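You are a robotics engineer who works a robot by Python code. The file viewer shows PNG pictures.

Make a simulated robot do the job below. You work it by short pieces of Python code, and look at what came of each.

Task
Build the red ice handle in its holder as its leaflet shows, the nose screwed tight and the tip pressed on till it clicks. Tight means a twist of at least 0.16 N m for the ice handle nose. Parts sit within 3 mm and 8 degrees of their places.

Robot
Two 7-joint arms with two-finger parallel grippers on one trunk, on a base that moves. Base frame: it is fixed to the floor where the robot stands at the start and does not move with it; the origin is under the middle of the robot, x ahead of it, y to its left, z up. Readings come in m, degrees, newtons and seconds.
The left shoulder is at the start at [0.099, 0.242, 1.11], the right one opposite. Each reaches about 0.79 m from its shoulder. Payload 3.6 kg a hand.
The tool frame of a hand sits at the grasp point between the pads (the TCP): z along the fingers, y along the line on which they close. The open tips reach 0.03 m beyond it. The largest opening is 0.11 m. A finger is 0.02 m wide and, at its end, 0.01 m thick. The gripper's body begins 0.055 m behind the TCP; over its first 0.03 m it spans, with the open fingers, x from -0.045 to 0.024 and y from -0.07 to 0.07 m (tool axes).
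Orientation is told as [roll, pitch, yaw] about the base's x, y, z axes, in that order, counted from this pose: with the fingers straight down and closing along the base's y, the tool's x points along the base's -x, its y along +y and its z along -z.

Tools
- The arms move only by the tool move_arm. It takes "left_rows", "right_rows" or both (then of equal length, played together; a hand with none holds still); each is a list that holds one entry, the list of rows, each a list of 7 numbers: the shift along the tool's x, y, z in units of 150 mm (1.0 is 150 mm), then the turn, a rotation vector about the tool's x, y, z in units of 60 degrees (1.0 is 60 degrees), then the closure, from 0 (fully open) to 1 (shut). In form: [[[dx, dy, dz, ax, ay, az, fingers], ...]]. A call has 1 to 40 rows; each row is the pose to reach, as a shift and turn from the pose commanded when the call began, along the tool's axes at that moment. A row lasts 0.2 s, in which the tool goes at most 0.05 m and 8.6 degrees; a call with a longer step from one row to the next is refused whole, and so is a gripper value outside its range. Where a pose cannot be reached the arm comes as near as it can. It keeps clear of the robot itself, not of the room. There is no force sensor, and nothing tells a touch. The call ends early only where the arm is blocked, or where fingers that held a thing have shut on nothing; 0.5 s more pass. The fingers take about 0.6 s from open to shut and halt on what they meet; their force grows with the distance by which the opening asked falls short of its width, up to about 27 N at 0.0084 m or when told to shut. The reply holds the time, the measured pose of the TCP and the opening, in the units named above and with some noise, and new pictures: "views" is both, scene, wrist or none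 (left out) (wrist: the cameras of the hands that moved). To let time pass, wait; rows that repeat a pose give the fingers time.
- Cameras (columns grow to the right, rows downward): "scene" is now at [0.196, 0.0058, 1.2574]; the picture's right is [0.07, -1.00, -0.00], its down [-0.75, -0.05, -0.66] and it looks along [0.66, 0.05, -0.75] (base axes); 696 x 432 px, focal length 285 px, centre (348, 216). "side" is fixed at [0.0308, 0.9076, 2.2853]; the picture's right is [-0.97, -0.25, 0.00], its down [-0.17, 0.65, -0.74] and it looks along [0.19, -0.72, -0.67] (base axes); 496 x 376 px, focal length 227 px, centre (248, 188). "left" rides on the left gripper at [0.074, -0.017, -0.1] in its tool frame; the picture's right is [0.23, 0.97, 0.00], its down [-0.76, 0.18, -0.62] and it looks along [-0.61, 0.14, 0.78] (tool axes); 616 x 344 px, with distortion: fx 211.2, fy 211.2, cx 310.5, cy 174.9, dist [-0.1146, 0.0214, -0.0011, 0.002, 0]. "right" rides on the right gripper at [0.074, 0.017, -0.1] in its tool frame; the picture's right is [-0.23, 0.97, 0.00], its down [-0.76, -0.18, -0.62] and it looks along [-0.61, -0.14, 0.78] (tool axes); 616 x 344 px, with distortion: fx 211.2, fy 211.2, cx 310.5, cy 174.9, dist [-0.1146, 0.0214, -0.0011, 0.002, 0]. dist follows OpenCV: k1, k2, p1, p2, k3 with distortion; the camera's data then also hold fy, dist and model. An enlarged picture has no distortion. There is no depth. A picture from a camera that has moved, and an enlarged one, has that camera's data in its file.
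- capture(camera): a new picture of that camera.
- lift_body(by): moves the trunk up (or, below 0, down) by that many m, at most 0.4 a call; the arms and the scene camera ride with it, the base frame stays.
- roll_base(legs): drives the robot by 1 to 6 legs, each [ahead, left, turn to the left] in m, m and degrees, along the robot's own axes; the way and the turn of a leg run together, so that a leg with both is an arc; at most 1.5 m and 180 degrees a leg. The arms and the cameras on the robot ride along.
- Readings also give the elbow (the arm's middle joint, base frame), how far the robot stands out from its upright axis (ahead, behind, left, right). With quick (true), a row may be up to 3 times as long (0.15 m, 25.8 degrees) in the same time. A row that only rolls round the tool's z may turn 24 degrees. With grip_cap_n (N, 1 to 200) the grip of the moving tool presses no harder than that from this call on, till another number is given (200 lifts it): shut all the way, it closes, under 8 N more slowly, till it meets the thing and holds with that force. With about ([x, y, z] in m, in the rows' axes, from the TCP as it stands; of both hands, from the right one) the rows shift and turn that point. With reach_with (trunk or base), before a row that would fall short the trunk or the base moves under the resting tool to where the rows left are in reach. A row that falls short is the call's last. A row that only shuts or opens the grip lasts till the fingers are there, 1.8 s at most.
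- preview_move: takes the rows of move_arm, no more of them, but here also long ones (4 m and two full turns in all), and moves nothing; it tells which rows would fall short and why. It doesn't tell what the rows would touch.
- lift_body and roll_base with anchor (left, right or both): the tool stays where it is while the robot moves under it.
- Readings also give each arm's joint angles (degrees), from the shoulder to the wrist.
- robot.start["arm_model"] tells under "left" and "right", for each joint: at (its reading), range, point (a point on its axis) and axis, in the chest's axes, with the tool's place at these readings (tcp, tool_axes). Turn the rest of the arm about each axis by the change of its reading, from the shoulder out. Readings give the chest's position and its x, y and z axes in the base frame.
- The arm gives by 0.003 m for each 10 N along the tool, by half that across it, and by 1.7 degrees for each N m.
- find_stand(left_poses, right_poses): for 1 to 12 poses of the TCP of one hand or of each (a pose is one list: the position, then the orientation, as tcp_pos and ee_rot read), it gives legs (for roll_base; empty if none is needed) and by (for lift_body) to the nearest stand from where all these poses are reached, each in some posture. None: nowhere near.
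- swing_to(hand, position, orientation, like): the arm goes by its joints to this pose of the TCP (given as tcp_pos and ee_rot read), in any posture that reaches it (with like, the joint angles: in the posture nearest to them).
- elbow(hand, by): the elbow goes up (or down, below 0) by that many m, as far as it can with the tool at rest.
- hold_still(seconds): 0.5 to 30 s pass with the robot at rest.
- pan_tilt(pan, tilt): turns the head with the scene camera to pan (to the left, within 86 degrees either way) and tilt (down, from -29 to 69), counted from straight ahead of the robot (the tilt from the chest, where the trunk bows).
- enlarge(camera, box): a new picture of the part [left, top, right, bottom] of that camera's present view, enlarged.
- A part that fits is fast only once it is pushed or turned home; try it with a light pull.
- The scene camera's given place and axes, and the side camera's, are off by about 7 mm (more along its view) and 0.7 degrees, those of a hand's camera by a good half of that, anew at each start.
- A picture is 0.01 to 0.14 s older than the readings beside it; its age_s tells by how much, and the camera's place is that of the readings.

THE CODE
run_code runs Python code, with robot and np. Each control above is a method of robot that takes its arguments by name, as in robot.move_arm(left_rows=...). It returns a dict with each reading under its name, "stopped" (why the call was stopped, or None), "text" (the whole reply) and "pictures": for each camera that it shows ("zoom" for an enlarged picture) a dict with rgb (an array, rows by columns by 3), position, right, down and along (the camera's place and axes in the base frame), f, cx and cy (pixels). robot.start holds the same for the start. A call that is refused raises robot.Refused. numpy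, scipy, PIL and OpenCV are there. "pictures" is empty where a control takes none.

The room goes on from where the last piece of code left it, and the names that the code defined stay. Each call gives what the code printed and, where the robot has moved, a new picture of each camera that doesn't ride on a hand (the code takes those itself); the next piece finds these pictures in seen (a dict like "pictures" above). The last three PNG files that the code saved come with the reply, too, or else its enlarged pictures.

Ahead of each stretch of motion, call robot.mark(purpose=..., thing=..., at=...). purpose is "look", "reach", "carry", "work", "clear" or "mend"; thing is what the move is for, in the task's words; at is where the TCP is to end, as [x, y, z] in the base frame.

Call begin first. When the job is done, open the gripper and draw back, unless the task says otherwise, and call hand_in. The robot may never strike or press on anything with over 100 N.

Request:
begin()

```text
The code runs in /workdir/runs/start0.
time_s: 0.0
left_tcp_pos: [0.4861, 0.0952, 1.1426]
left_ee_rot: [0.0, -0.1, 0.1]
left_gripper_width: 0.1102
left_joint angles: [138.4, 23.9, -98.5, 89.1, 163.2, -119.8, 105.6]
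left_elbow: [0.343, 0.3436, 1.2793]
right_tcp_pos: [0.3371, -0.2364, 1.1805]
right_ee_rot: [0.0, 0.1, 0.0]
right_gripper_width: 0.1102
right_joint angles: [141.0, 55.1, -78.9, 119.7, -107.4, 148.5, -164.5]
right_elbow: [0.2523, -0.4819, 1.2391]
trunk travel left (down, up): [-0.228, 0.535]
robot x, y, heading: [0.003, -0.0003, 0.1]
stands out: [0.542, 0.271, 0.409, 0.548]
chest position: [0.0804, -0.0001, 1.1147]
chest axes: [[0.9754, 0.0, -0.2203], [0.0, 1.0, 0.0001], [0.2203, -0.0001, 0.9754]]
head pan, tilt: [4.1, 48.7]
at 0 s; pictures: scene, side
```

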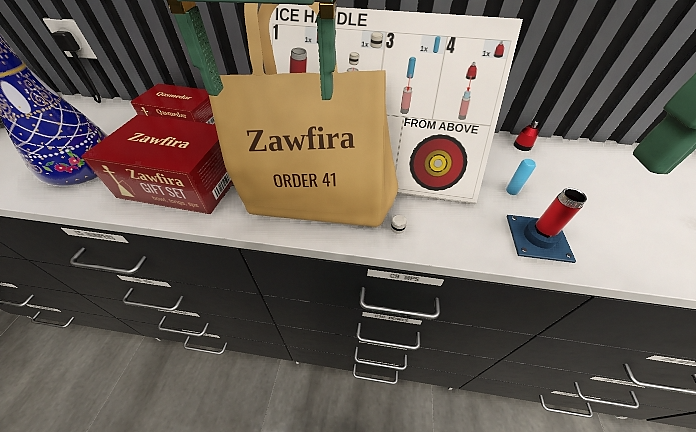

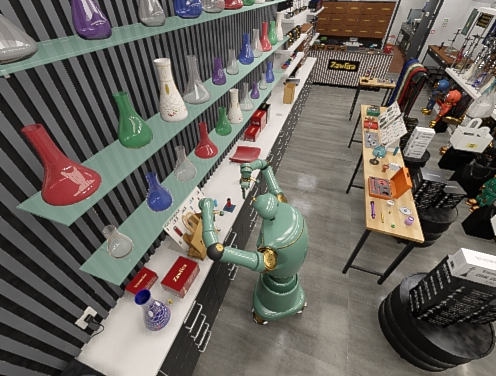

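```python
from PIL import Image
import cv2, json
def sv(r,name,k=None):
    p=r['pictures']; k=k or list(p)[0]
    Image.fromarray(p[k]['rgb']).save(name); return p[k]
print(robot.start['text'])
print({k:type(v) for k,v in robot.start.items()})
a=sv(robot.enlarge(camera='scene',box=[260,0,530,215]),'a.png')
b=sv(robot.enlarge(camera='scene',box=[480,105,620,275]),'b.png')
c=sv(robot.enlarge(camera='side',box=[140,160,270,280]),'c.png')
print(a['rgb'].shape,{k:v for k,v in a.items() if k!='rgb'})
```

```text
time_s: 0.0
left_tcp_pos: [0.4861, 0.0952, 1.1426]
left_ee_rot: [0.0, -0.1, 0.1]
left_gripper_width: 0.1102
left_joint angles: [138.4, 23.9, -98.5, 89.1, 163.2, -119.8, 105.6]
left_elbow: [0.343, 0.3436, 1.2793]
right_tcp_pos: [0.3371, -0.2364, 1.1805]
right_ee_rot: [0.0, 0.1, 0.0]
right_gripper_width: 0.1102
right_joint angles: [141.0, 55.1, -78.9, 119.7, -107.4, 148.5, -164.5]
right_elbow: [0.2523, -0.4819, 1.2391]
trunk travel left (down, up): [-0.228, 0.535]
robot x, y, heading: [0.003, -0.0003, 0.1]
stands out: [0.542, 0.271, 0.409, 0.548]
chest position: [0.0804, -0.0001, 1.1147]
chest axes: [[0.9754, 0.0, -0.2203], [0.0, 1.0, 0.0001], [0.2203, -0.0001, 0.9754]]
head pan, tilt: [4.1, 48.7]
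{'stopped': <class 'NoneType'>, 'text': <class 'str'>, 'time_s': <class 'float'>, 'left_tcp_pos': <class 'list'>, 'left_ee_rot': <class 'list'>, 'left_gripper_width': <class 'float'>, 'left_joint angles': <class 'list'>, 'left_elbow': <class 'list'>, 'right_tcp_pos': <class 'list'>, 'right_ee_rot': <class 'list'>, 'right_gripper_width': <class 'float'>, 'right_joint angles': <class 'list'>, 'right_elbow': <class 'list'>, 'trunk travel left (down, up)': <class 'list'>, 'robot x, y, heading': <class 'list'>, 'stands out': <class 'list'>, 'chest position': <class 'list'>, 'chest axes': <class 'list'>, 'head pan, tilt': <class 'list'>, 'pictures': <class 'dict'>, 'arm_model': <class 'dict'>}
(432, 696, 3) {'position': array([0.196 , 0.0058, 1.2574]), 'right': array([ 7.080e-02, -9.975e-01, -1.000e-04]), 'down': array([-0.7497, -0.0531, -0.6596]), 'along': array([ 0.658 ,  0.0468, -0.7516]), 'f': 573.3, 'cx': 253.6, 'cy': 434.0, 'age_s': 0.101}
at 0 s; pictures: a.png, b.png, c.png
```

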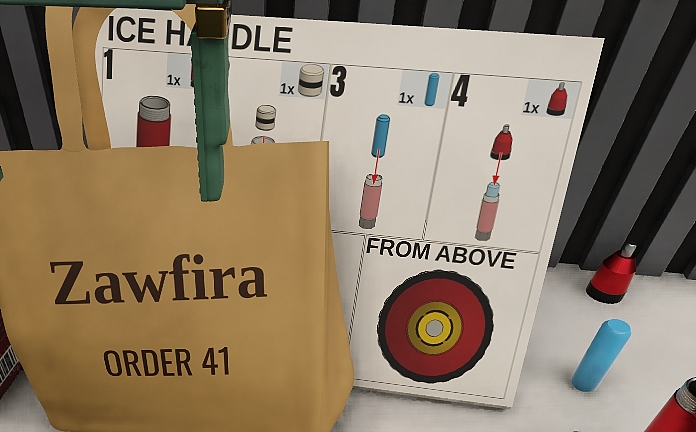

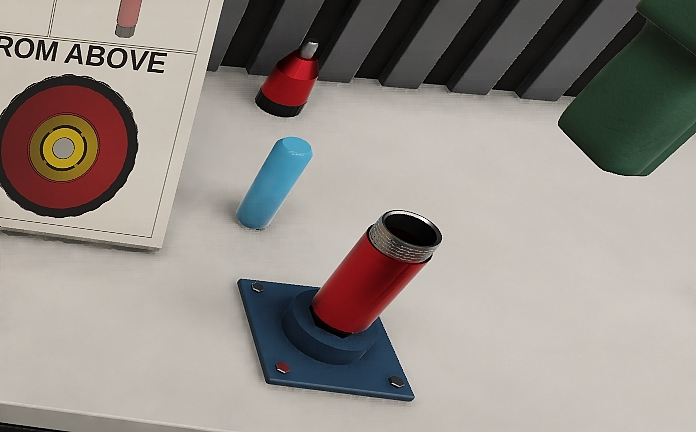

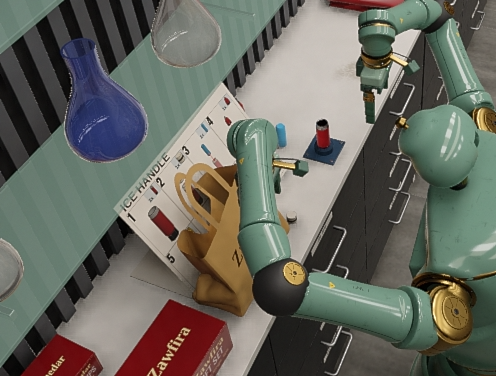

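```python
a=sv(robot.capture(camera='left'),'a.png')
b=sv(robot.capture(camera='right'),'b.png')
c=sv(robot.enlarge(camera='side',box=[160,180,243,262]),'c.png')
print({k:v for k,v in a.items() if k!='rgb'})
print(robot.start['arm_model'])
```

```text
{'position': array([0.413 , 0.0772, 1.2418]), 'right': array([-0.2271,  0.9739,  0.001 ]), 'down': array([0.7629, 0.1772, 0.6217]), 'along': array([ 0.6053,  0.142 , -0.7833]), 'f': 211.2, 'cx': 310.5, 'cy': 174.9, 'fy': 211.2, 'dist': array([-0.1146,  0.0214, -0.0011,  0.002 ,  0.    ]), 'model': 'radial', 'age_s': 0.121}
{'left': {'at': [138.42, 23.95, -98.51, 89.07, 163.21, -119.83, 105.55], 'range': [[-66.0, 170.0], [-23.0, 147.0], [-147.0, 147.0], [2.0, 144.0], [-164.0, 164.0], [-164.0, 164.0], [-172.0, 172.0]], 'point': [[0.0193, 0.1738, 0.0001], [0.0193, 0.2418, 0.0001], [0.0761, 0.2798, 0.0642], [0.2194, 0.3421, 0.2194], [0.2726, 0.2717, 0.259], [0.3483, 0.096, 0.3007], [0.3604, 0.096, 0.2471]], 'axis': [[0.0, -1.0, 0.0001], [-0.7484, 0.0001, 0.6632], [-0.6061, -0.4059, -0.684], [0.7003, 0.1352, -0.7009], [-0.3868, 0.8972, -0.2133], [-0.9241, 0.2314, 0.3041], [-0.2202, 0.0002, 0.9755]], 'slides': [False, False, False, False, False, False, False], 'tcp': [0.3901, 0.0959, 0.1154], 'tool_axes': [[-0.9755, -0.001, -0.2202], [-0.0009, 1.0, -0.0004], [0.2202, -0.0002, -0.9755]]}, 'right': {'at': [140.99, 55.05, -78.9, 119.65, -107.43, 148.47, -164.54], 'range': [[-66.0, 170.0], [-23.0, 147.0], [-147.0, 147.0], [2.0, 144.0], [-164.0, 164.0], [-164.0, 164.0], [-172.0, 172.0]], 'point': [[0.0193, -0.1736, 0.0002], [0.0193, -0.2416, 0.0002], [0.053, -0.3183, 0.0419], [0.1421, -0.481, 0.1609], [0.1685, -0.4112, 0.2224], [0.1942, -0.2361, 0.3063], [0.2063, -0.2362, 0.2526]], 'axis': [[0.0, -1.0, 0.0001], [0.7774, -0.0001, -0.6291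], [0.3603, -0.8197, 0.4453], [-0.8621, -0.1102, 0.4946], [0.1314, 0.894, 0.4283], [-0.115, 0.8345, -0.5389], [0.2203, -0.0002, -0.9754]], 'slides': [False, False, False, False, False, False, False], 'tcp': [0.2361, -0.2362, 0.1209], 'tool_axes': [[-0.9754, -0.0001, -0.2203], [0.0, 1.0, -0.0002], [0.2203, -0.0002, -0.9754]]}}
at 0 s; pictures: a.png, b.png, c.png
```

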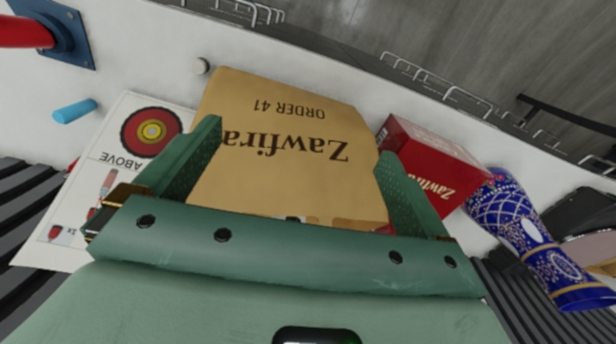

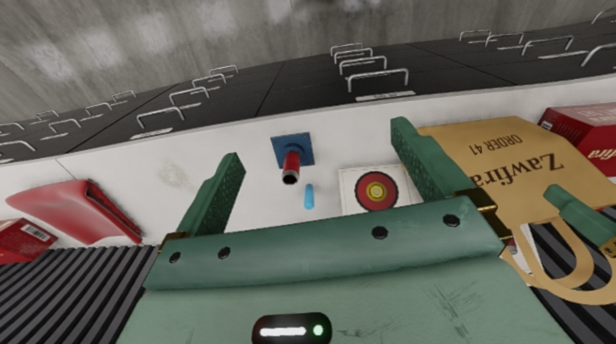

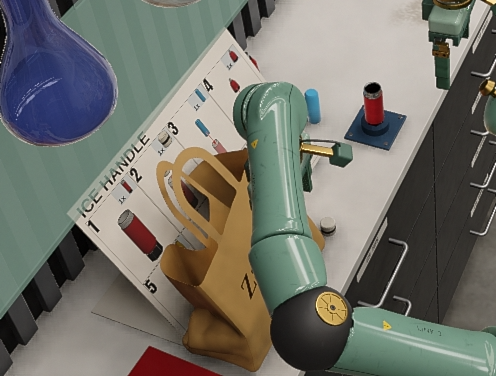

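```python
a=sv(robot.enlarge(camera='scene',box=[330,255,480,390]),'a.png')
b=sv(robot.enlarge(camera='scene',box=[270,5,400,85]),'b.png')
c=sv(robot.enlarge(camera='scene',box=[360,190,440,245]),'c.png')
```

```text
at 0 s; pictures: a.png, b.png, c.png
```

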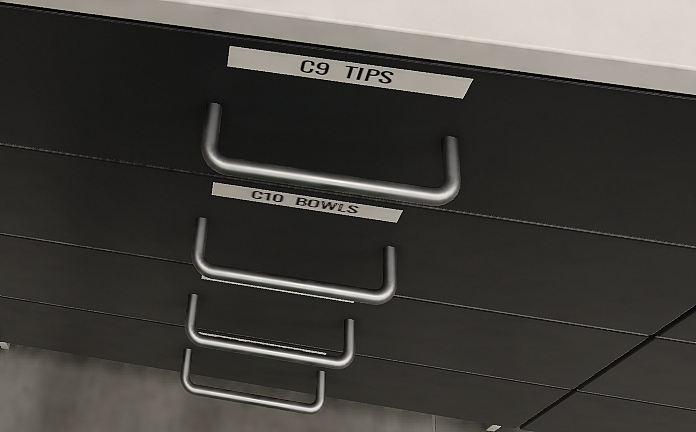

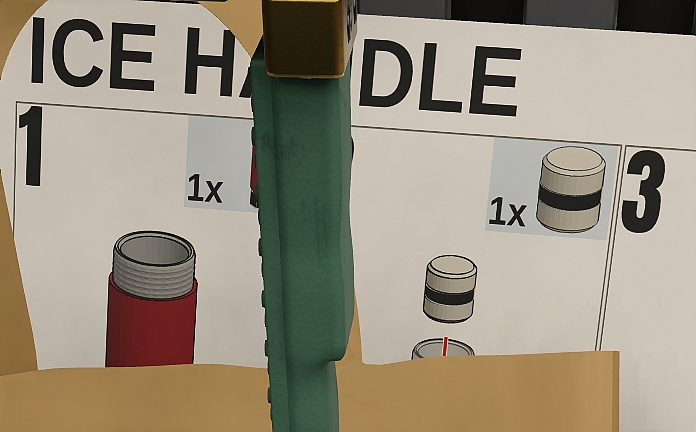

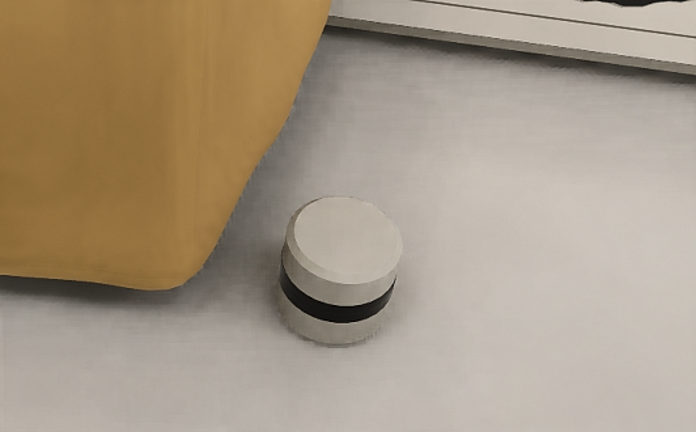

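```python
a=sv(robot.enlarge(camera='side',box=[195,140,278,222]),'a.png')
b=sv(robot.enlarge(camera='side',box=[110,230,230,340]),'b.png')
c=sv(robot.enlarge(camera='scene',box=[0,50,260,230]),'c.png')
```

```text
at 0 s; pictures: a.png, b.png, c.png
```

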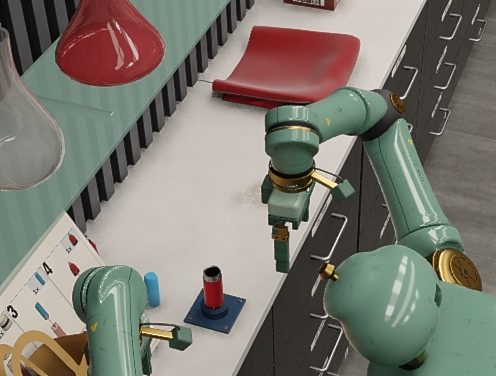

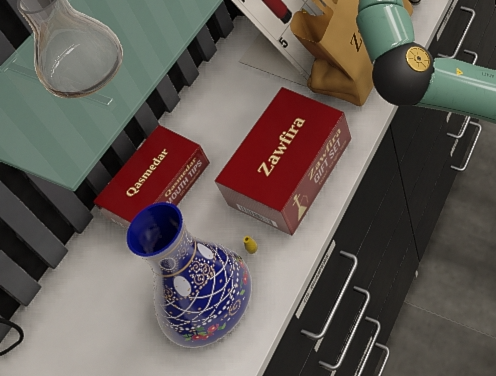

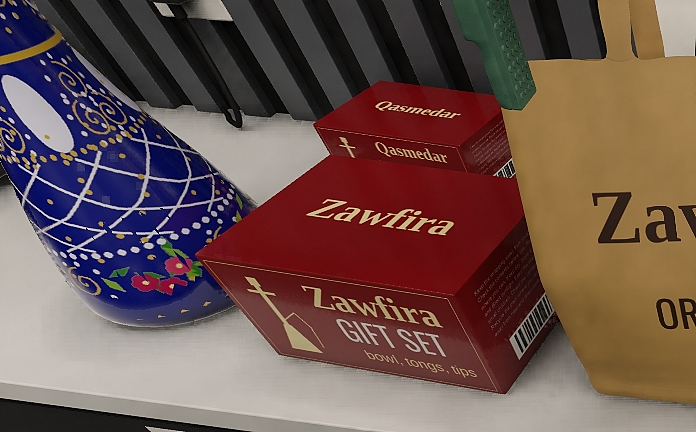

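```python
def svr(r,name,k=None):
    p=r['pictures']; k=k or list(p)[0]
    Image.fromarray(p[k]['rgb'][::-1,::-1]).save(name); return p[k]
a=svr(robot.enlarge(camera='right',box=[220,110,420,230]),'a.png')
b=svr(robot.enlarge(camera='right',box=[0,110,240,270]),'b.png')
c=svr(robot.enlarge(camera='left',box=[0,0,300,280]),'c.png')
```

```text
at 0 s; pictures: a.png, b.png, c.png
```

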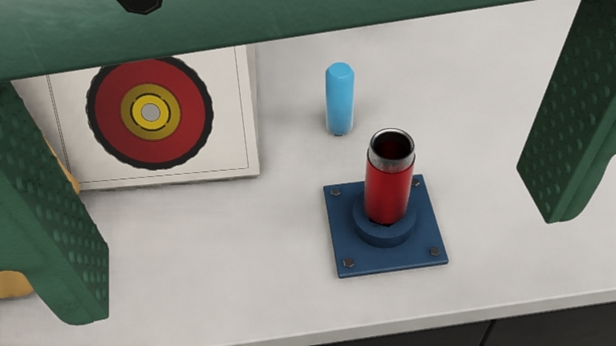

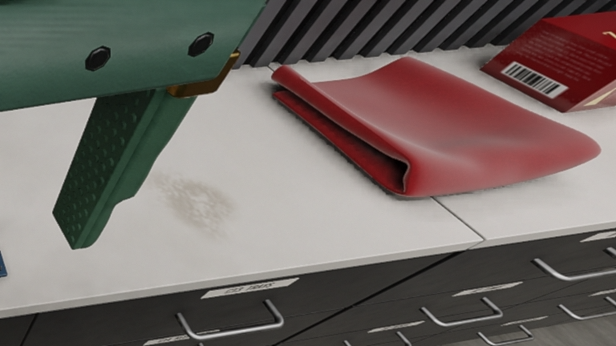

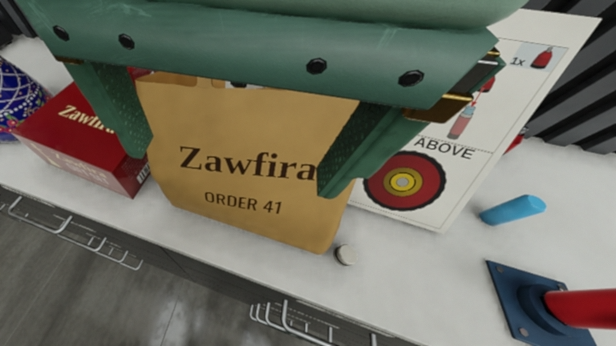

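```python
def ray(p,u,v):
    if 'dist' in p:
        K=np.array([[p['f'],0,p['cx']],[0,p['fy'],p['cy']],[0,0,1]])
        x,y=cv2.undistortPointsIter(np.array([[[u,v]]],float),K,np.array(p['dist']),None,None,(3,100,1e-9))[0,0]
    else:
        x=(u-p['cx'])/p['f']; y=(v-p['cy'])/p['f']
    d=np.array(p['along'])+x*np.array(p['right'])+y*np.array(p['down'])
    return np.array(p['position']),d/np.linalg.norm(d)
def onz(p,u,v,z):
    o,d=ray(p,u,v); return o+d*(z-o[2])/d[2]
def tri(*rs):
    A=np.zeros((3,3));b=np.zeros(3)
    for o,d in rs:
        M=np.eye(3)-np.outer(d,d);A+=M;b+=M@o
    x=np.linalg.solve(A,b)
    return x,[float(np.linalg.norm(np.cross(x-o,d))) for o,d in rs]
def proj(p,X):
    X=np.atleast_2d(X)-p['position']
    z=X@p['along'];x=X@p['right']/z;y=X@p['down']/z
    if 'dist' in p:
        k1,k2,p1,p2,k3=p['dist'];r2=x*x+y*y;k=1+k1*r2+k2*r2*r2
        x,y=x*k+2*p1*x*y+p2*(r2+2*x*x),y*k+p1*(r2+2*y*y)+2*p2*x*y
    return np.c_[x*p['f']+p['cx'],y*p['f']+p['cy']]
np.set_printoptions(precision=4,suppress=True)
Ztip=sv(robot.enlarge(camera='side',box=[130,270,212,332]),'a.png')
Zs=sv(robot.enlarge(camera='side',box=[180,180,262,242]),'b.png')
Zh=sv(robot.enlarge(camera='scene',box=[485,180,615,270]),'c.png')
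```

```text
at 0 s; pictures: a.png, b.png, c.png
```

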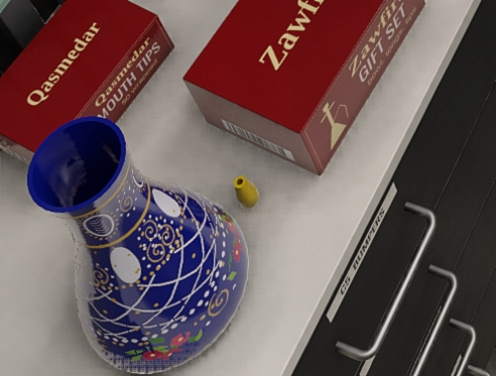

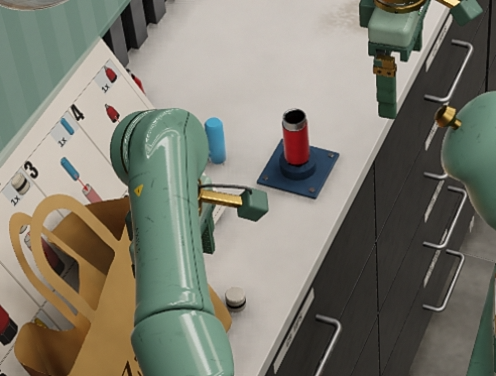

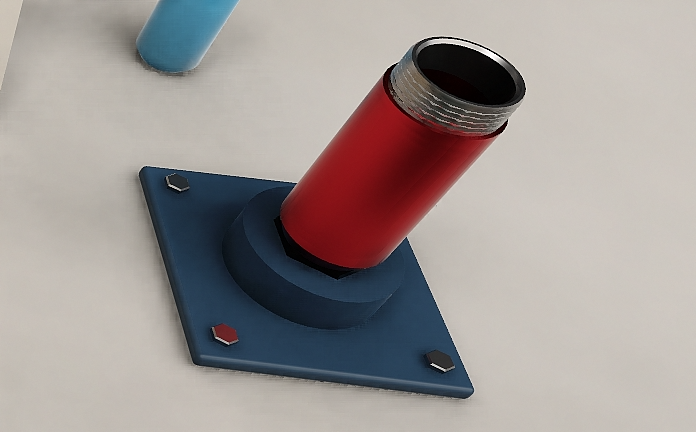

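```python
Zr=sv(robot.enlarge(camera='right',box=[225,125,375,215]),'a.png')
Zl=sv(robot.enlarge(camera='left',box=[0,0,230,135]),'b.png')
Zn=sv(robot.enlarge(camera='scene',box=[470,110,600,205]),'c.png')
```

```text
at 0 s; pictures: a.png, b.png, c.png
```

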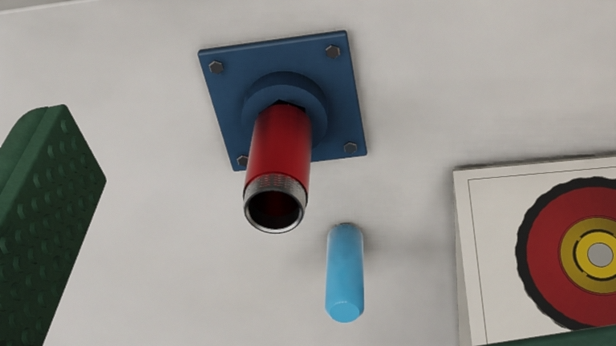

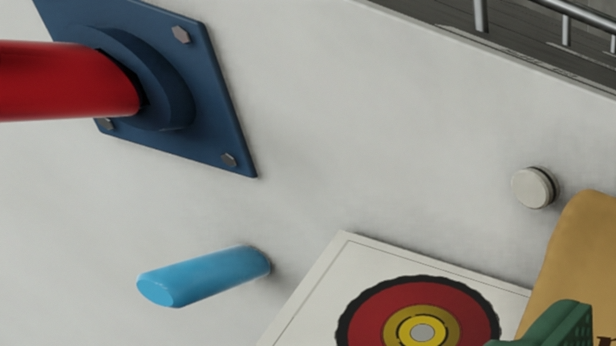

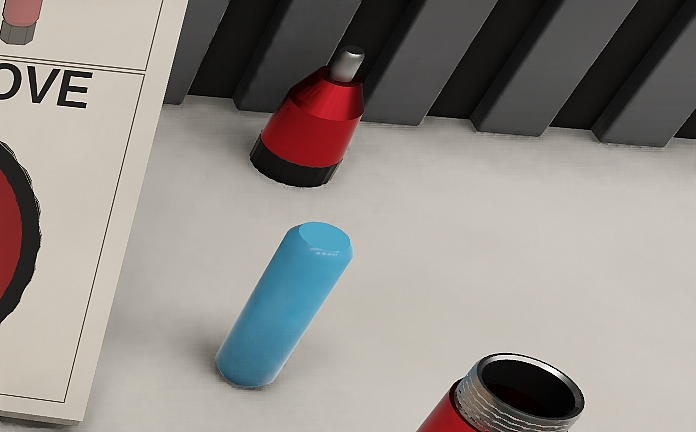

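```python
S0=robot.start['pictures']['scene']; D0=robot.start['pictures']['side']
Zf=robot.enlarge(camera='scene',box=[360,190,440,245])['pictures']['zoom']
pts={
'boltNL':[(Zh,225,332),(Zr,333,52),(Zl,181,35)],
'boltFL':[(Zh,178,181),(Zr,350.5,148.5),(Zl,228,160)],
'boltNR':[(Zh,440,359),(Zr,216,67)],
'mouth':[(Zh,469,72),(Zr,274,210),(Zs,293.5,116)],
'mouth2':[(Zh,469,72),(Zr,274,210)],
'icetop':[(Zn,324,236),(Zr,344,311),(Zl,154,292)],
'icetop_s':[(Zn,324,236),(Zr,344,311),(Zl,154,292),(Zs,214,122)],
'filt':[(Zf,347,234),(Zl,530,188)],
'filt_s':[(Zf,347,234),(Zl,530,188),(Zs,235,294)],
}
for k,v in pts.items():
    x,e=tri(*[ray(*a) for a in v]);print(k,x,np.array(e))
```

```text
boltNL [ 0.4762 -0.2726  0.8791] [0.0136 0.0066 0.0084]
boltFL [ 0.5434 -0.2778  0.88  ] [0.0141 0.0068 0.0088]
boltNR [ 0.4917 -0.3568  0.8419] [0.0054 0.0054]
mouth [ 0.5143 -0.3161  0.9666] [0.0117 0.0046 0.0107]
mouth2 [ 0.5307 -0.3226  0.9458] [0.0047 0.0047]
icetop [ 0.6173 -0.2984  0.9459] [0.0142 0.0077 0.0088]
icetop_s [ 0.6199 -0.3014  0.9462] [0.0161 0.007  0.0074 0.008 ]
filt [ 0.5006 -0.0627  0.9147] [0.0086 0.0086]
filt_s [ 0.5045 -0.0639  0.9119] [0.0097 0.008  0.0039]
at 0 s; pictures: 023_zoom.png
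```

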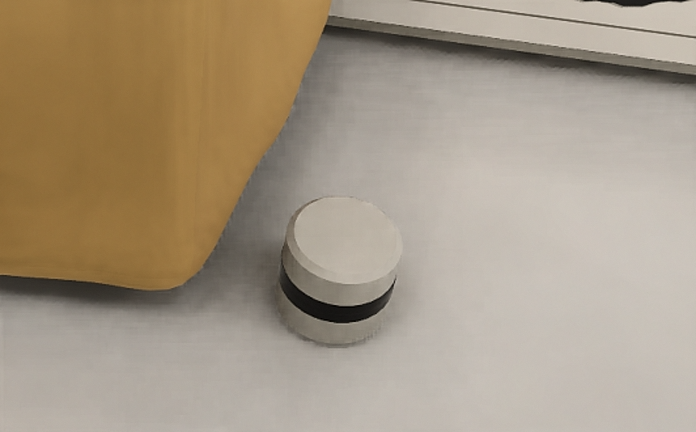

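```python
def zoom(cam,box):
    return robot.enlarge(camera=cam,box=[int(round(b)) for b in box])['pictures']['zoom']
def save(p,name,scale=1,grid=False):
    im=p['rgb'] if isinstance(p,dict) else p
    if scale!=1: im=cv2.resize(im,None,fx=scale,fy=scale,interpolation=cv2.INTER_CUBIC)
    Image.fromarray(im).save(name)
def stack(ps,name,ax=0):
    ims=[p['rgb'] if isinstance(p,dict) else p for p in ps]
    if ax==0:
        w=max(i.shape[1] for i in ims); ims=[np.pad(i,((0,0),(0,w-i.shape[1]),(0,0))) for i in ims]
    else:
        h=max(i.shape[0] for i in ims); ims=[np.pad(i,((0,h-i.shape[0]),(0,0),(0,0))) for i in ims]
    Image.fromarray(np.concatenate(ims,ax)).save(name)
Rf1=zoom('right',[150,140,310,240]); Rf2=zoom('right',[350,108,510,208])
Lf1=zoom('left',[110,105,270,205]); Lf2=zoom('left',[335,140,495,240])
stack([Rf1,Rf2],'a.png',1); stack([Lf1,Lf2],'b.png',1)
Sf1=zoom('scene',[160,0,350,118]); Sf2=zoom('scene',[580,108,696,180])
stack([Sf1,Sf2],'c.png',0)
```

```text
at 0 s; pictures: a.png, b.png, c.png
```

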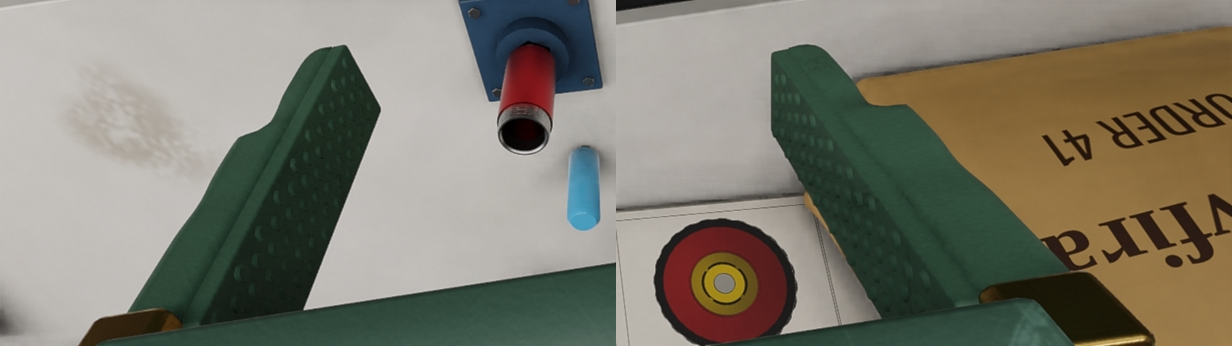

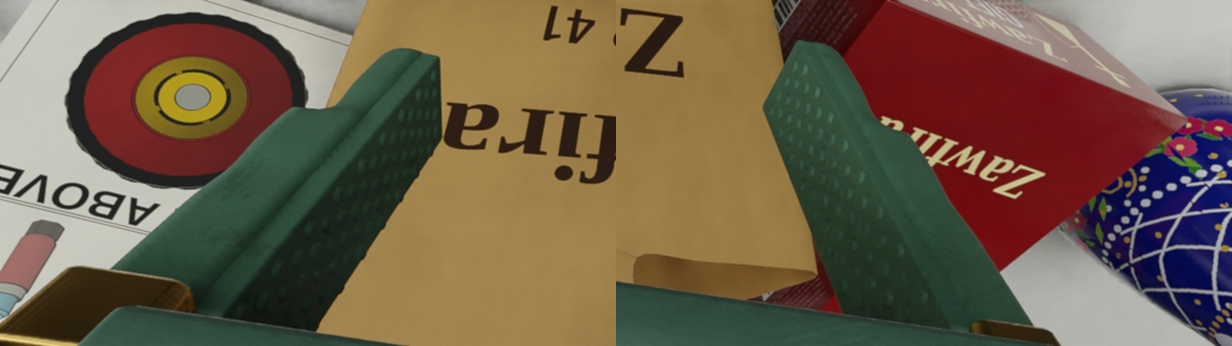

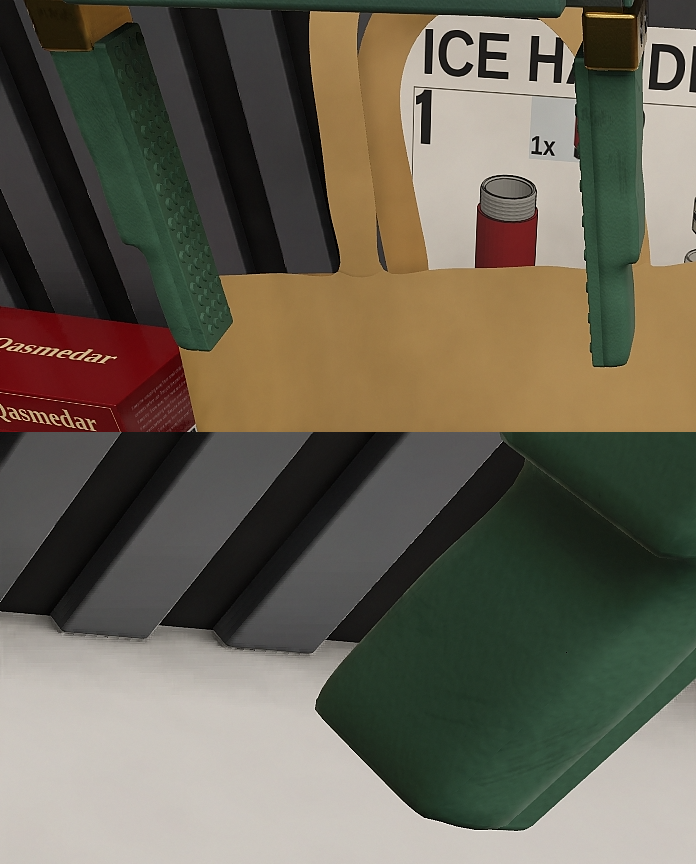

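```python
from scipy.spatial.transform import Rotation as Rot
from scipy.optimize import least_squares
R0=np.diag([-1.,1,-1])
def Rof(rpy): return Rot.from_euler('xyz',rpy,degrees=True).as_matrix()@R0
def rpyof(R): return Rot.from_matrix(R@R0.T).as_euler('xyz',degrees=True)
print({k:v for k,v in Rf1.items() if k!='rgb'})
for p in (Zh,Zn,Zf,Sf1,Sf2,S0): p['cam']='scene'
for p in (Zs,Ztip,D0): p['cam']='side'
for p in (Zr,Rf1,Rf2): p['cam']='right'
for p in (Zl,Lf1,Lf2): p['cam']='left'
def zoom(cam,box):
    p=robot.enlarge(camera=cam,box=[int(round(b)) for b in box])['pictures']['zoom'];p['cam']=cam;return p
def cap(cam):
    p=robot.capture(camera=cam)['pictures'][cam];p['cam']=cam;return p
Za=zoom('scene',[260,0,530,215]); Zb=zoom('scene',[0,50,260,230]); Zd=zoom('side',[110,230,230,340])
CAL={c:np.zeros(6) for c in ('scene','side','left','right')}
def cor(p,cal=None):
    c=(cal or CAL)[p['cam']]
    M=np.c_[p['right'],p['down'],p['along']]
    U,_,Vt=np.linalg.svd(M);M=U@Vt
    M2=M@Rot.from_rotvec(c[3:]).as_matrix()
    q=dict(p);q['position']=np.array(p['position'])+M@c[:3];q['right'],q['down'],q['along']=M2.T
    return q
st=robot.start
TL=(np.array(st['left_tcp_pos']),Rof(st['left_ee_rot']));TR=(np.array(st['right_tcp_pos']),Rof(st['right_ee_rot']))
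# finger corner observations: picture,u,v,tool pose,sx,sy,half opening
FO=[(Rf1,345,45,TR,1,-1,.0551),(Rf1,381,109,TR,-1,-1,.0551),(Rf2,156,52,TR,1,1,.0551),(Rf2,155,131,TR,-1,1,.0551),
(Lf1,439,57,TL,1,-1,.0551),(Lf1,441,139,TL,-1,-1,.0551),(Lf2,181,41,TL,1,1,.0551),(Lf2,147,107,TL,-1,1,.0551),
(Sf1,211,350,TL,1,1,.0551),(Sf1,232,321,TL,-1,1,.0551),(Sf1,593,366,TL,1,-1,.0551),(Sf2,528,397,TR,1,1,.0551)]
PT={
'boltNL':[(Zh,225,332),(Zr,333,52),(Zl,181,35)],
'boltFL':[(Zh,178,181),(Zr,350.5,148.5),(Zl,228,160)],
'boltNR':[(Zh,440,359),(Zr,216,67)],
'mouth':[(Zh,469,72),(Zr,274,210),(Zs,293.5,116)],
'icetop':[(Zn,324,236),(Zr,344,311),(Zl,154,292),(Zs,214,122)],
'filt':[(Zf,347,234),(Zl,530,188),(Zs,235,294)],
'ring':[(Za,434,327),(Zr,600,254),(Lf1,192.5,97)],
'boxNLtop':[(Zb,195,256),(Ztip,300,133)],
'boxNLbot':[(Zb,279,354),(Ztip,320,175)],
'boxFLtop':[(Zb,329,156),(Ztip,183,78)],
}
def solve(PT,FO,verbose=True):
    cams=list(CAL);names=list(PT)
    X0=[tri(*[ray(cor(a[0]),a[1],a[2]) for a in PT[n]])[0] for n in names]
    x0=np.r_[np.concatenate([CAL[c] for c in cams]),[0,0,0],np.concatenate(X0)]
    def f(x,det=False):
        cal={c:x[6*i:6*i+6] for i,c in enumerate(cams)};g=x[24:27];r=[];d=[]
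        cache={}
        def cp(p):
            if id(p) not in cache: cache[id(p)]=cor(p,cal)
            return cache[id(p)]
        def res(p,u,v,X,s,nm):
            q=cp(p);z=(X-q['position'])@q['along']
            e=(proj(q,X)[0]-[u,v]);sig=np.hypot(1.0,s*q['f']/z)
            r.extend(e/sig);d.append((nm,p['cam'],(e*z/q['f']*1000).round(2)))
        for c in cams:
            s=[.007,.007,.012,.012,.012,.012] if c in('scene','side') else [.004,.004,.006,.007,.007,.007]
            r.extend(cal[c]/s)
        r.extend(g/[.0007,.0007,.001])
        for p,u,v,T,sx,sy,h in FO:
            res(p,u,v,T[0]+T[1]@[sx*(.01+g[0]),sy*(h+g[1]),.03+g[2]],.0004,'f')
        for i,n in enumerate(names):
            for p,u,v in PT[n]: res(p,u,v,x[27+3*i:30+3*i],.0004,n)
        return d if det else np.array(r)
    s=least_squares(f,x0,x_scale=0.01,loss='soft_l1',f_scale=2)
    cov=np.linalg.inv(s.jac.T@s.jac);sd=np.sqrt(np.diag(cov))
    for i,c in enumerate(cams):
        CAL[c]=s.x[6*i:6*i+6]
        print(c,(CAL[c][:3]*1000).round(1),np.degrees(CAL[c][3:]).round(2),'sd',(sd[6*i:6*i+3]*1000).round(1))
    print('g',s.x[24:27],'cost',s.cost)
    P={n:s.x[27+3*i:30+3*i] for i,n in enumerate(names)}
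    for i,n in enumerate(names): print(n,P[n],(sd[27+3*i:30+3*i]*1000).round(1))
    if verbose:
        for a in f(s.x,True): print(*a,end='; ')
    return P
P=solve(PT,FO)
save(Za,'a.png')
```

```text
{'position': array([ 0.2633, -0.2191,  1.2799]), 'right': array([ 0.2269,  0.9739, -0.0011]), 'down': array([ 0.762 , -0.1768,  0.6231]), 'along': array([ 0.6065, -0.1423, -0.7822]), 'f': 673.9, 'cx': 588.3, 'cy': 119.4, 'age_s': 0.117}
scene [ 9.8  5.3 -3.7] [0.06 0.65 0.13] sd [1.5 1.3 0.9]
side [0.7 1.  5.4] [-0.25  0.05  0.06] sd [6.4 6.4 9.5]
left [ 4.2 -1.1  2.9] [0.04 0.52 0.04] sd [0.9 0.9 1.2]
right [-1.3 -2.1 -2.8] [-0.31 -0.    0.35] sd [0.9 0.9 1.2]
g [-0.0005  0.0006 -0.0002] cost 9.47239185446214
boltNL [ 0.4774 -0.2806  0.8697] [2.  2.  3.7]
boltFL [ 0.5467 -0.2867  0.8698] [2.5 2.3 4. ]
boltNR [ 0.4716 -0.3506  0.8686] [2.3 2.8 4.2]
mouth [ 0.5081 -0.3186  0.9669] [2.2 2.  3. ]
icetop [ 0.6232 -0.3088  0.9366] [2.9 2.4 3.5]
filt [ 0.5122 -0.0756  0.8867] [1.8 0.9 2.9]
ring [ 0.6217 -0.1468  0.9263] [2.5 1.5 3.2]
boxNLtop [0.5506 0.461  0.9619] [2.7 3.4 2.5]
boxNLbot [0.5508 0.4612 0.8654] [2.9 3.4 3.1]
boxFLtop [0.6858 0.4413 0.9625] [3.5 3.2 2.5]
f right [ 0.12 -0.1 ]; f right [-0.04 -0.02]; f right [-0.09  0.14]; f right [ 0.02 -0.12]; f left [-0.09  0.17]; f left [0.05 0.06]; f left [ 0.22 -0.21]; f left [-0.06 -0.  ]; f scene [-0.2   0.24]; f scene [ 0.35 -0.04]; f scene [ 0.02 -0.43]; f scene [0.02 0.13]; boltNL scene [ 0.04 -0.14]; boltNL right [-0.08 -0.14]; boltNL left [ 0.12 -0.09]; boltFL scene [ 0.02 -0.26]; boltFL right [-0.16 -0.39]; boltFL left [ 0.12 -0.06]; boltNR scene [-0.01 -0.04]; boltNR right [-0.04 -0.06]; mouth scene [-0.09 -0.15]; mouth right [-0.22  0.02]; mouth side [0.88 0.66]; icetop scene [0.23 0.15]; icetop right [0.32 0.22];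 icetop left [ 0.07 -0.19]; icetop side [-0.9   0.21]; filt scene [-0.31  0.24]; filt left [-0.8   0.51]; filt side [ 0.05 -0.87]; ring scene [0.33 0.66]; ring right [0.17 0.57]; ring left [ 0.11 -0.16]; boxNLtop scene [ 0.04 -0.09]; boxNLtop side [0.11 0.11]; boxNLbot scene [-0.11  0.26]; boxNLbot side [-0.31 -0.27]; boxFLtop scene [ 0.1  -0.18]; boxFLtop side [0.16 0.22];
at 0 s; pictures: a.png
```

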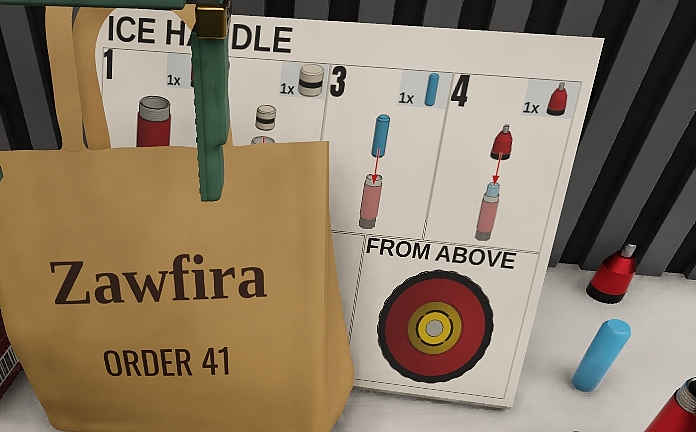

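```python
ZC=0.862
def hz(p,u,v,xy):
    o,d=ray(cor(p),u,v); t=((np.array(xy[:2])-o[:2])@d[:2])/(d[:2]@d[:2]); X=o+t*d
    return X[2],np.linalg.norm(X[:2]-xy[:2])
def oz(p,u,v,z): return onz(cor(p),u,v,z)
print('counter edge',oz(S0,0,212,ZC),oz(S0,400,264,ZC),oz(S0,696,305,ZC))
print('wall',oz(Sf2,150,205,ZC),oz(Zn,265,111,ZC),oz(Zb,240,112,ZC))
print('leaflet bottom right',oz(Za,512,409,ZC))
print('bag bottom right',oz(Zf,180,289,ZC),oz(Zf,20,276,ZC),oz(S0,247,213,ZC))
print('tip',oz(Ztip,249,198,ZC))
print('vase',oz(Ztip,172,280,ZC))
def ring(c,r,z,n=72):
    a=np.linspace(0,2*np.pi,n,endpoint=False);return np.c_[c[0]+r*np.cos(a),c[1]+r*np.sin(a),np.full(n,z)]
def over(p,rings,scale=1,col=(0,255,0)):
    im=p['rgb'].copy()
    if scale!=1: im=cv2.resize(im,None,fx=scale,fy=scale,interpolation=cv2.INTER_CUBIC)
    for R in rings:
        for u,v in proj(cor(p),R):
            if abs(u)<5000 and abs(v)<5000: cv2.circle(im,(int(((u+.5)*scale-.5)*16),int(((v+.5)*scale-.5)*16)),8,col,-1,cv2.LINE_AA,4)
    return im
def circ(p,uv,z):
    X=np.array([oz(p,u,v,z) for u,v in uv])[:,:2]
    A=np.c_[2*X,np.ones(len(X))];s=np.linalg.lstsq(A,(X**2).sum(1),rcond=None)[0]
    return s[:2],np.sqrt(s[2]+s[:2]@s[:2])
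print('nose base',circ(Zn,[(250,160),(262,175),(285,185),(310,187),(330,181)],ZC))
print('ice base',circ(Zn,[(216,365),(225,381),(245,388),(268,384),(278,374)],ZC))
print('filter base',circ(Zf,[(279,306),(295,333),(335,346),(370,338),(388,315)],ZC))
print('mouth outer',circ(Zh,[(412,58),(450,37),(505,56),(526,87),(490,108),(435,92)],.9669))
Zbag=zoom('scene',[300,40,450,240]);Zsh=zoom('side',[70,130,300,300])
stack([Zbag,Zsh],'a.png',1)
Zl4=zoom('scene',[385,28,520,128]);save(Zl4,'b.png',2)
Zn2=zoom('scene',[470,100,586,172]);save(Zn2,'c.png',2)
```

```text
counter edge [0.5033 0.6552 0.862 ] [ 0.4401 -0.0755  0.862 ] [ 0.3987 -0.5029  0.862 ]
wall [ 0.8154 -0.5894  0.862 ] [ 0.8341 -0.3866  0.862 ] [0.9451 0.7543 0.862 ]
leaflet bottom right [ 0.5855 -0.2307  0.862 ]
bag bottom right [ 0.515  -0.0419  0.862 ] [ 0.5164 -0.0055  0.862 ] [0.5317 0.2014 0.862 ]
tip [0.6095 0.4978 0.862 ]
vase [0.6438 0.5831 0.862 ]
nose base (array([ 0.784 , -0.3833]), np.float64(0.02006890732882145))
ice base (array([ 0.6255, -0.3107]), np.float64(0.0128447285369893))
filter base (array([ 0.5132, -0.0763]), np.float64(0.012430263174848057))
mouth outer (array([ 0.5079, -0.3184]), np.float64(0.015915601326513422))
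at 0 s; pictures: a.png, b.png, c.png
```

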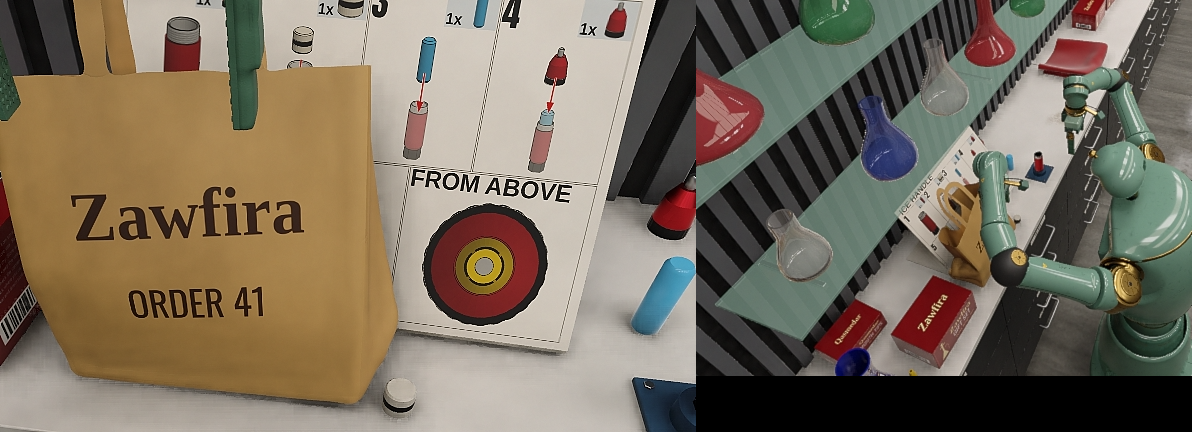

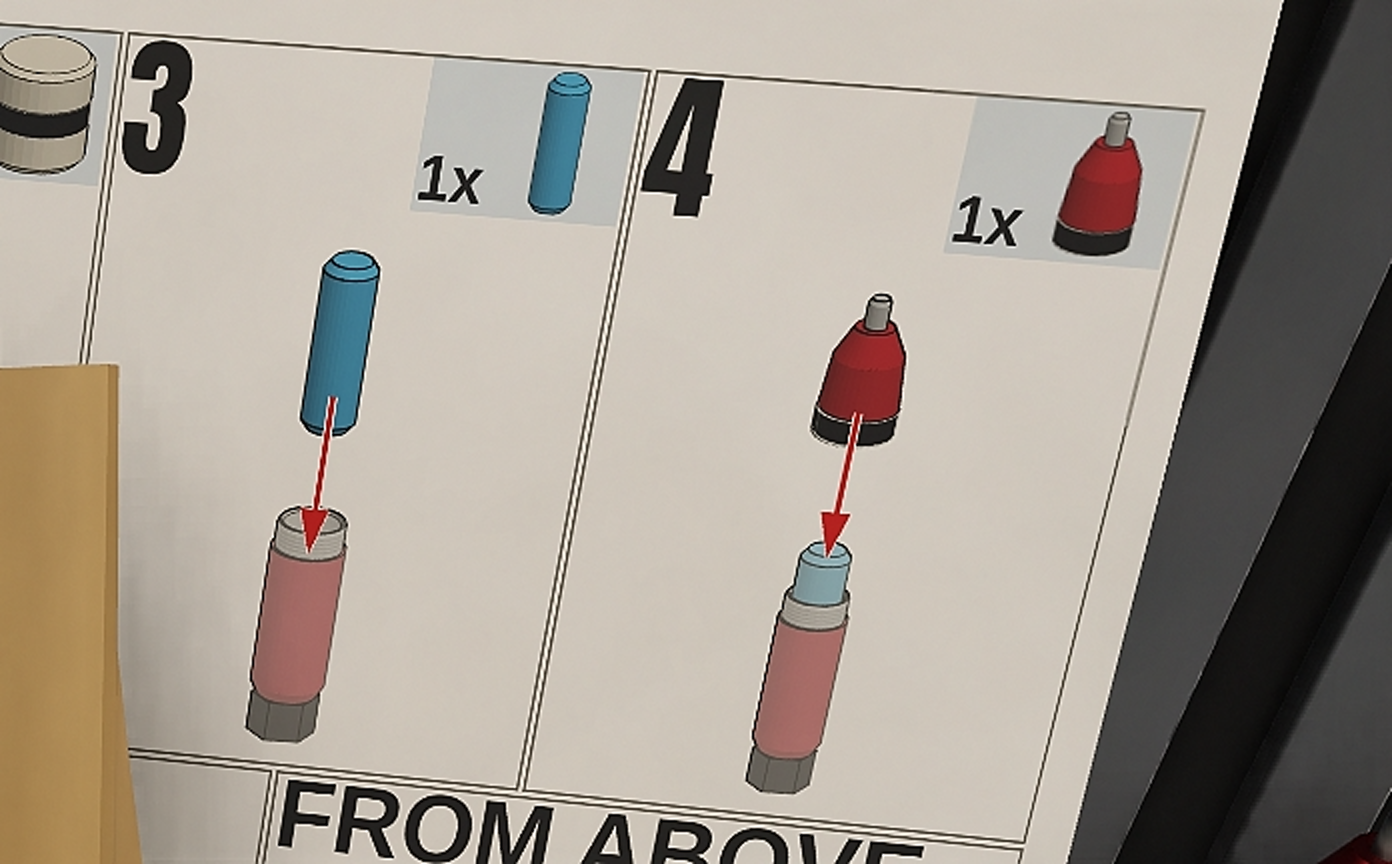

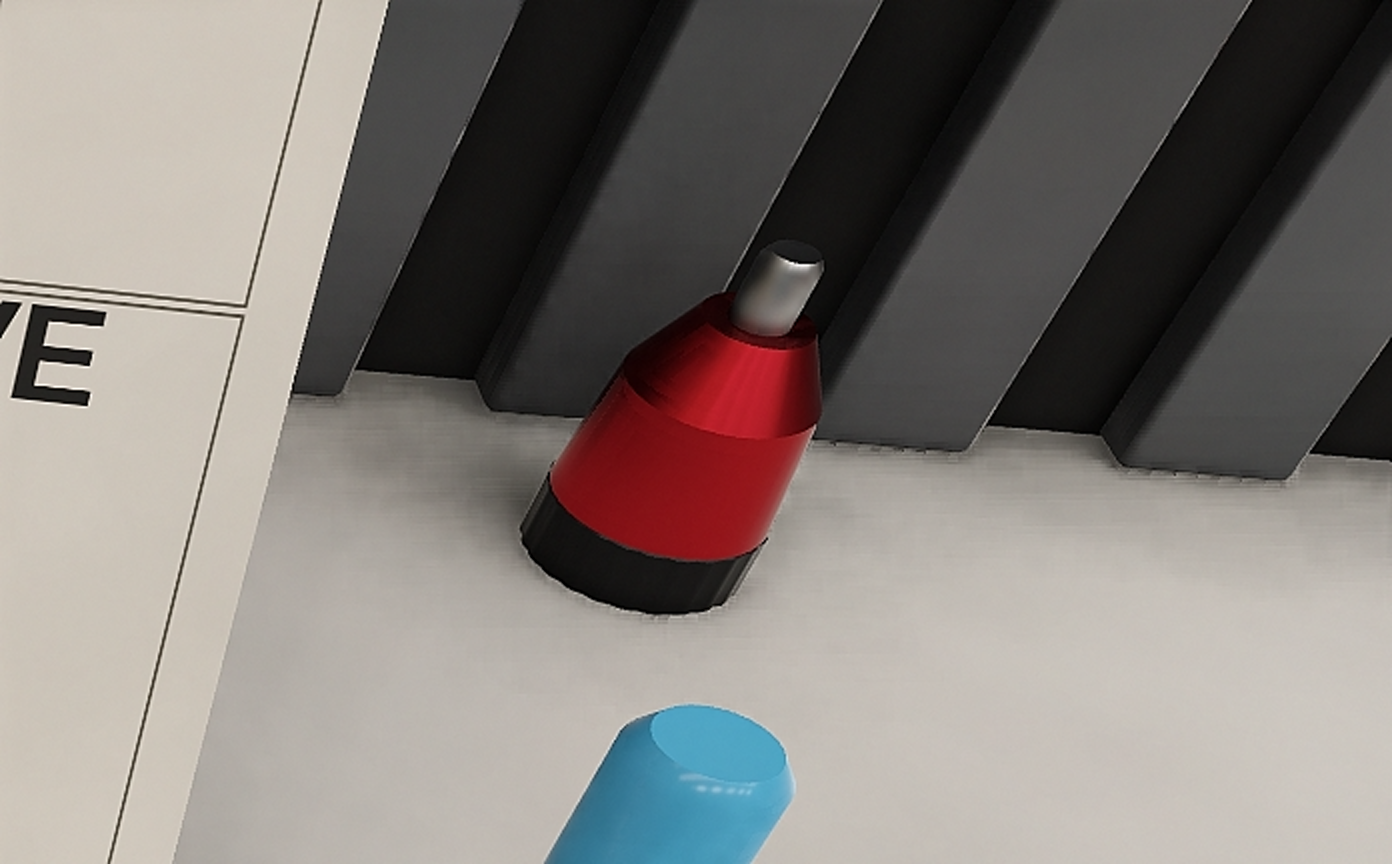

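```python
w0=np.array([0.8341,-0.3866,0]);wd=np.array([0.9451-0.8154,0.7543+0.5894,0]);wd/=np.linalg.norm(wd);wn=np.array([wd[1],-wd[0],0])
print('wall dir',np.degrees(np.arctan2(wn[1],wn[0])))
o,d=ray(cor(Zsh),803-696,340); X=o+d*((w0-o)@wn)/(d@wn);print('shelf back corner',X)
o,d=ray(cor(Zsh),716-696,306); X=o+d*((w0-o)@wn)/(d@wn);print('shelf back corner?',X, oz(Zsh,803-696,340,X[2]))
nose=np.array([0.784,-0.3833])
for n,u,v in [('peg top',799/2,252/2),('peg base',763/2,322/2),('cone base',722/2,388/2),('ring top',659/2,510/2)]:
    print(n,hz(Zn2,u,v,nose))
print('tip top',hz(Ztip,240.5,182.5,[0.6095,0.4978]))
print('bag top right',hz(Zbag,370,66,[0.53,-0.04]),hz(Zbag,370,66,[0.55,-0.04]),hz(Zbag,370,66,[0.55,-0.03]))
im=over(Ztip,[ring([0.6095,0.4978],.01,ZC,24),ring([0.65,0.59],.08,ZC+.02),ring([0.65,0.59],.04,ZC+.26)],2)
save(im,'a.png')
Zq=zoom('side',[160,195,215,262]);save(Zq,'b.png',2.5)
Lq=zoom('left',[380,110,616,320]);save(Lq['rgb'][::-1,::-1].copy(),'c.png',2)
```

```text
wall dir -5.513367405739233
shelf back corner [0.9206 0.5092 0.9447]
shelf back corner? [0.9285 0.5913 1.2813] [0.6965 0.6087 1.2813]
peg top (np.float64(0.9277460323331403), np.float64(0.0006731534690533575))
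peg base (np.float64(0.913622362904569), np.float64(0.0010759411510734564))
cone base (np.float64(0.899458455921533), np.float64(0.0003935120639986133))
ring top (np.float64(0.8727747491756508), np.float64(0.0010804559898082156))
tip top (np.float64(0.8993919853984946), np.float64(0.0003098328241776587))
bag top right (np.float64(1.1225477686035887), np.float64(0.013286837763632863)) (np.float64(1.1147056209843087), np.float64(0.011980815787063394)) (np.float64(1.1149622190942794), np.float64(0.002002159732805409))
at 0 s; pictures: a.png, b.png, c.png
```

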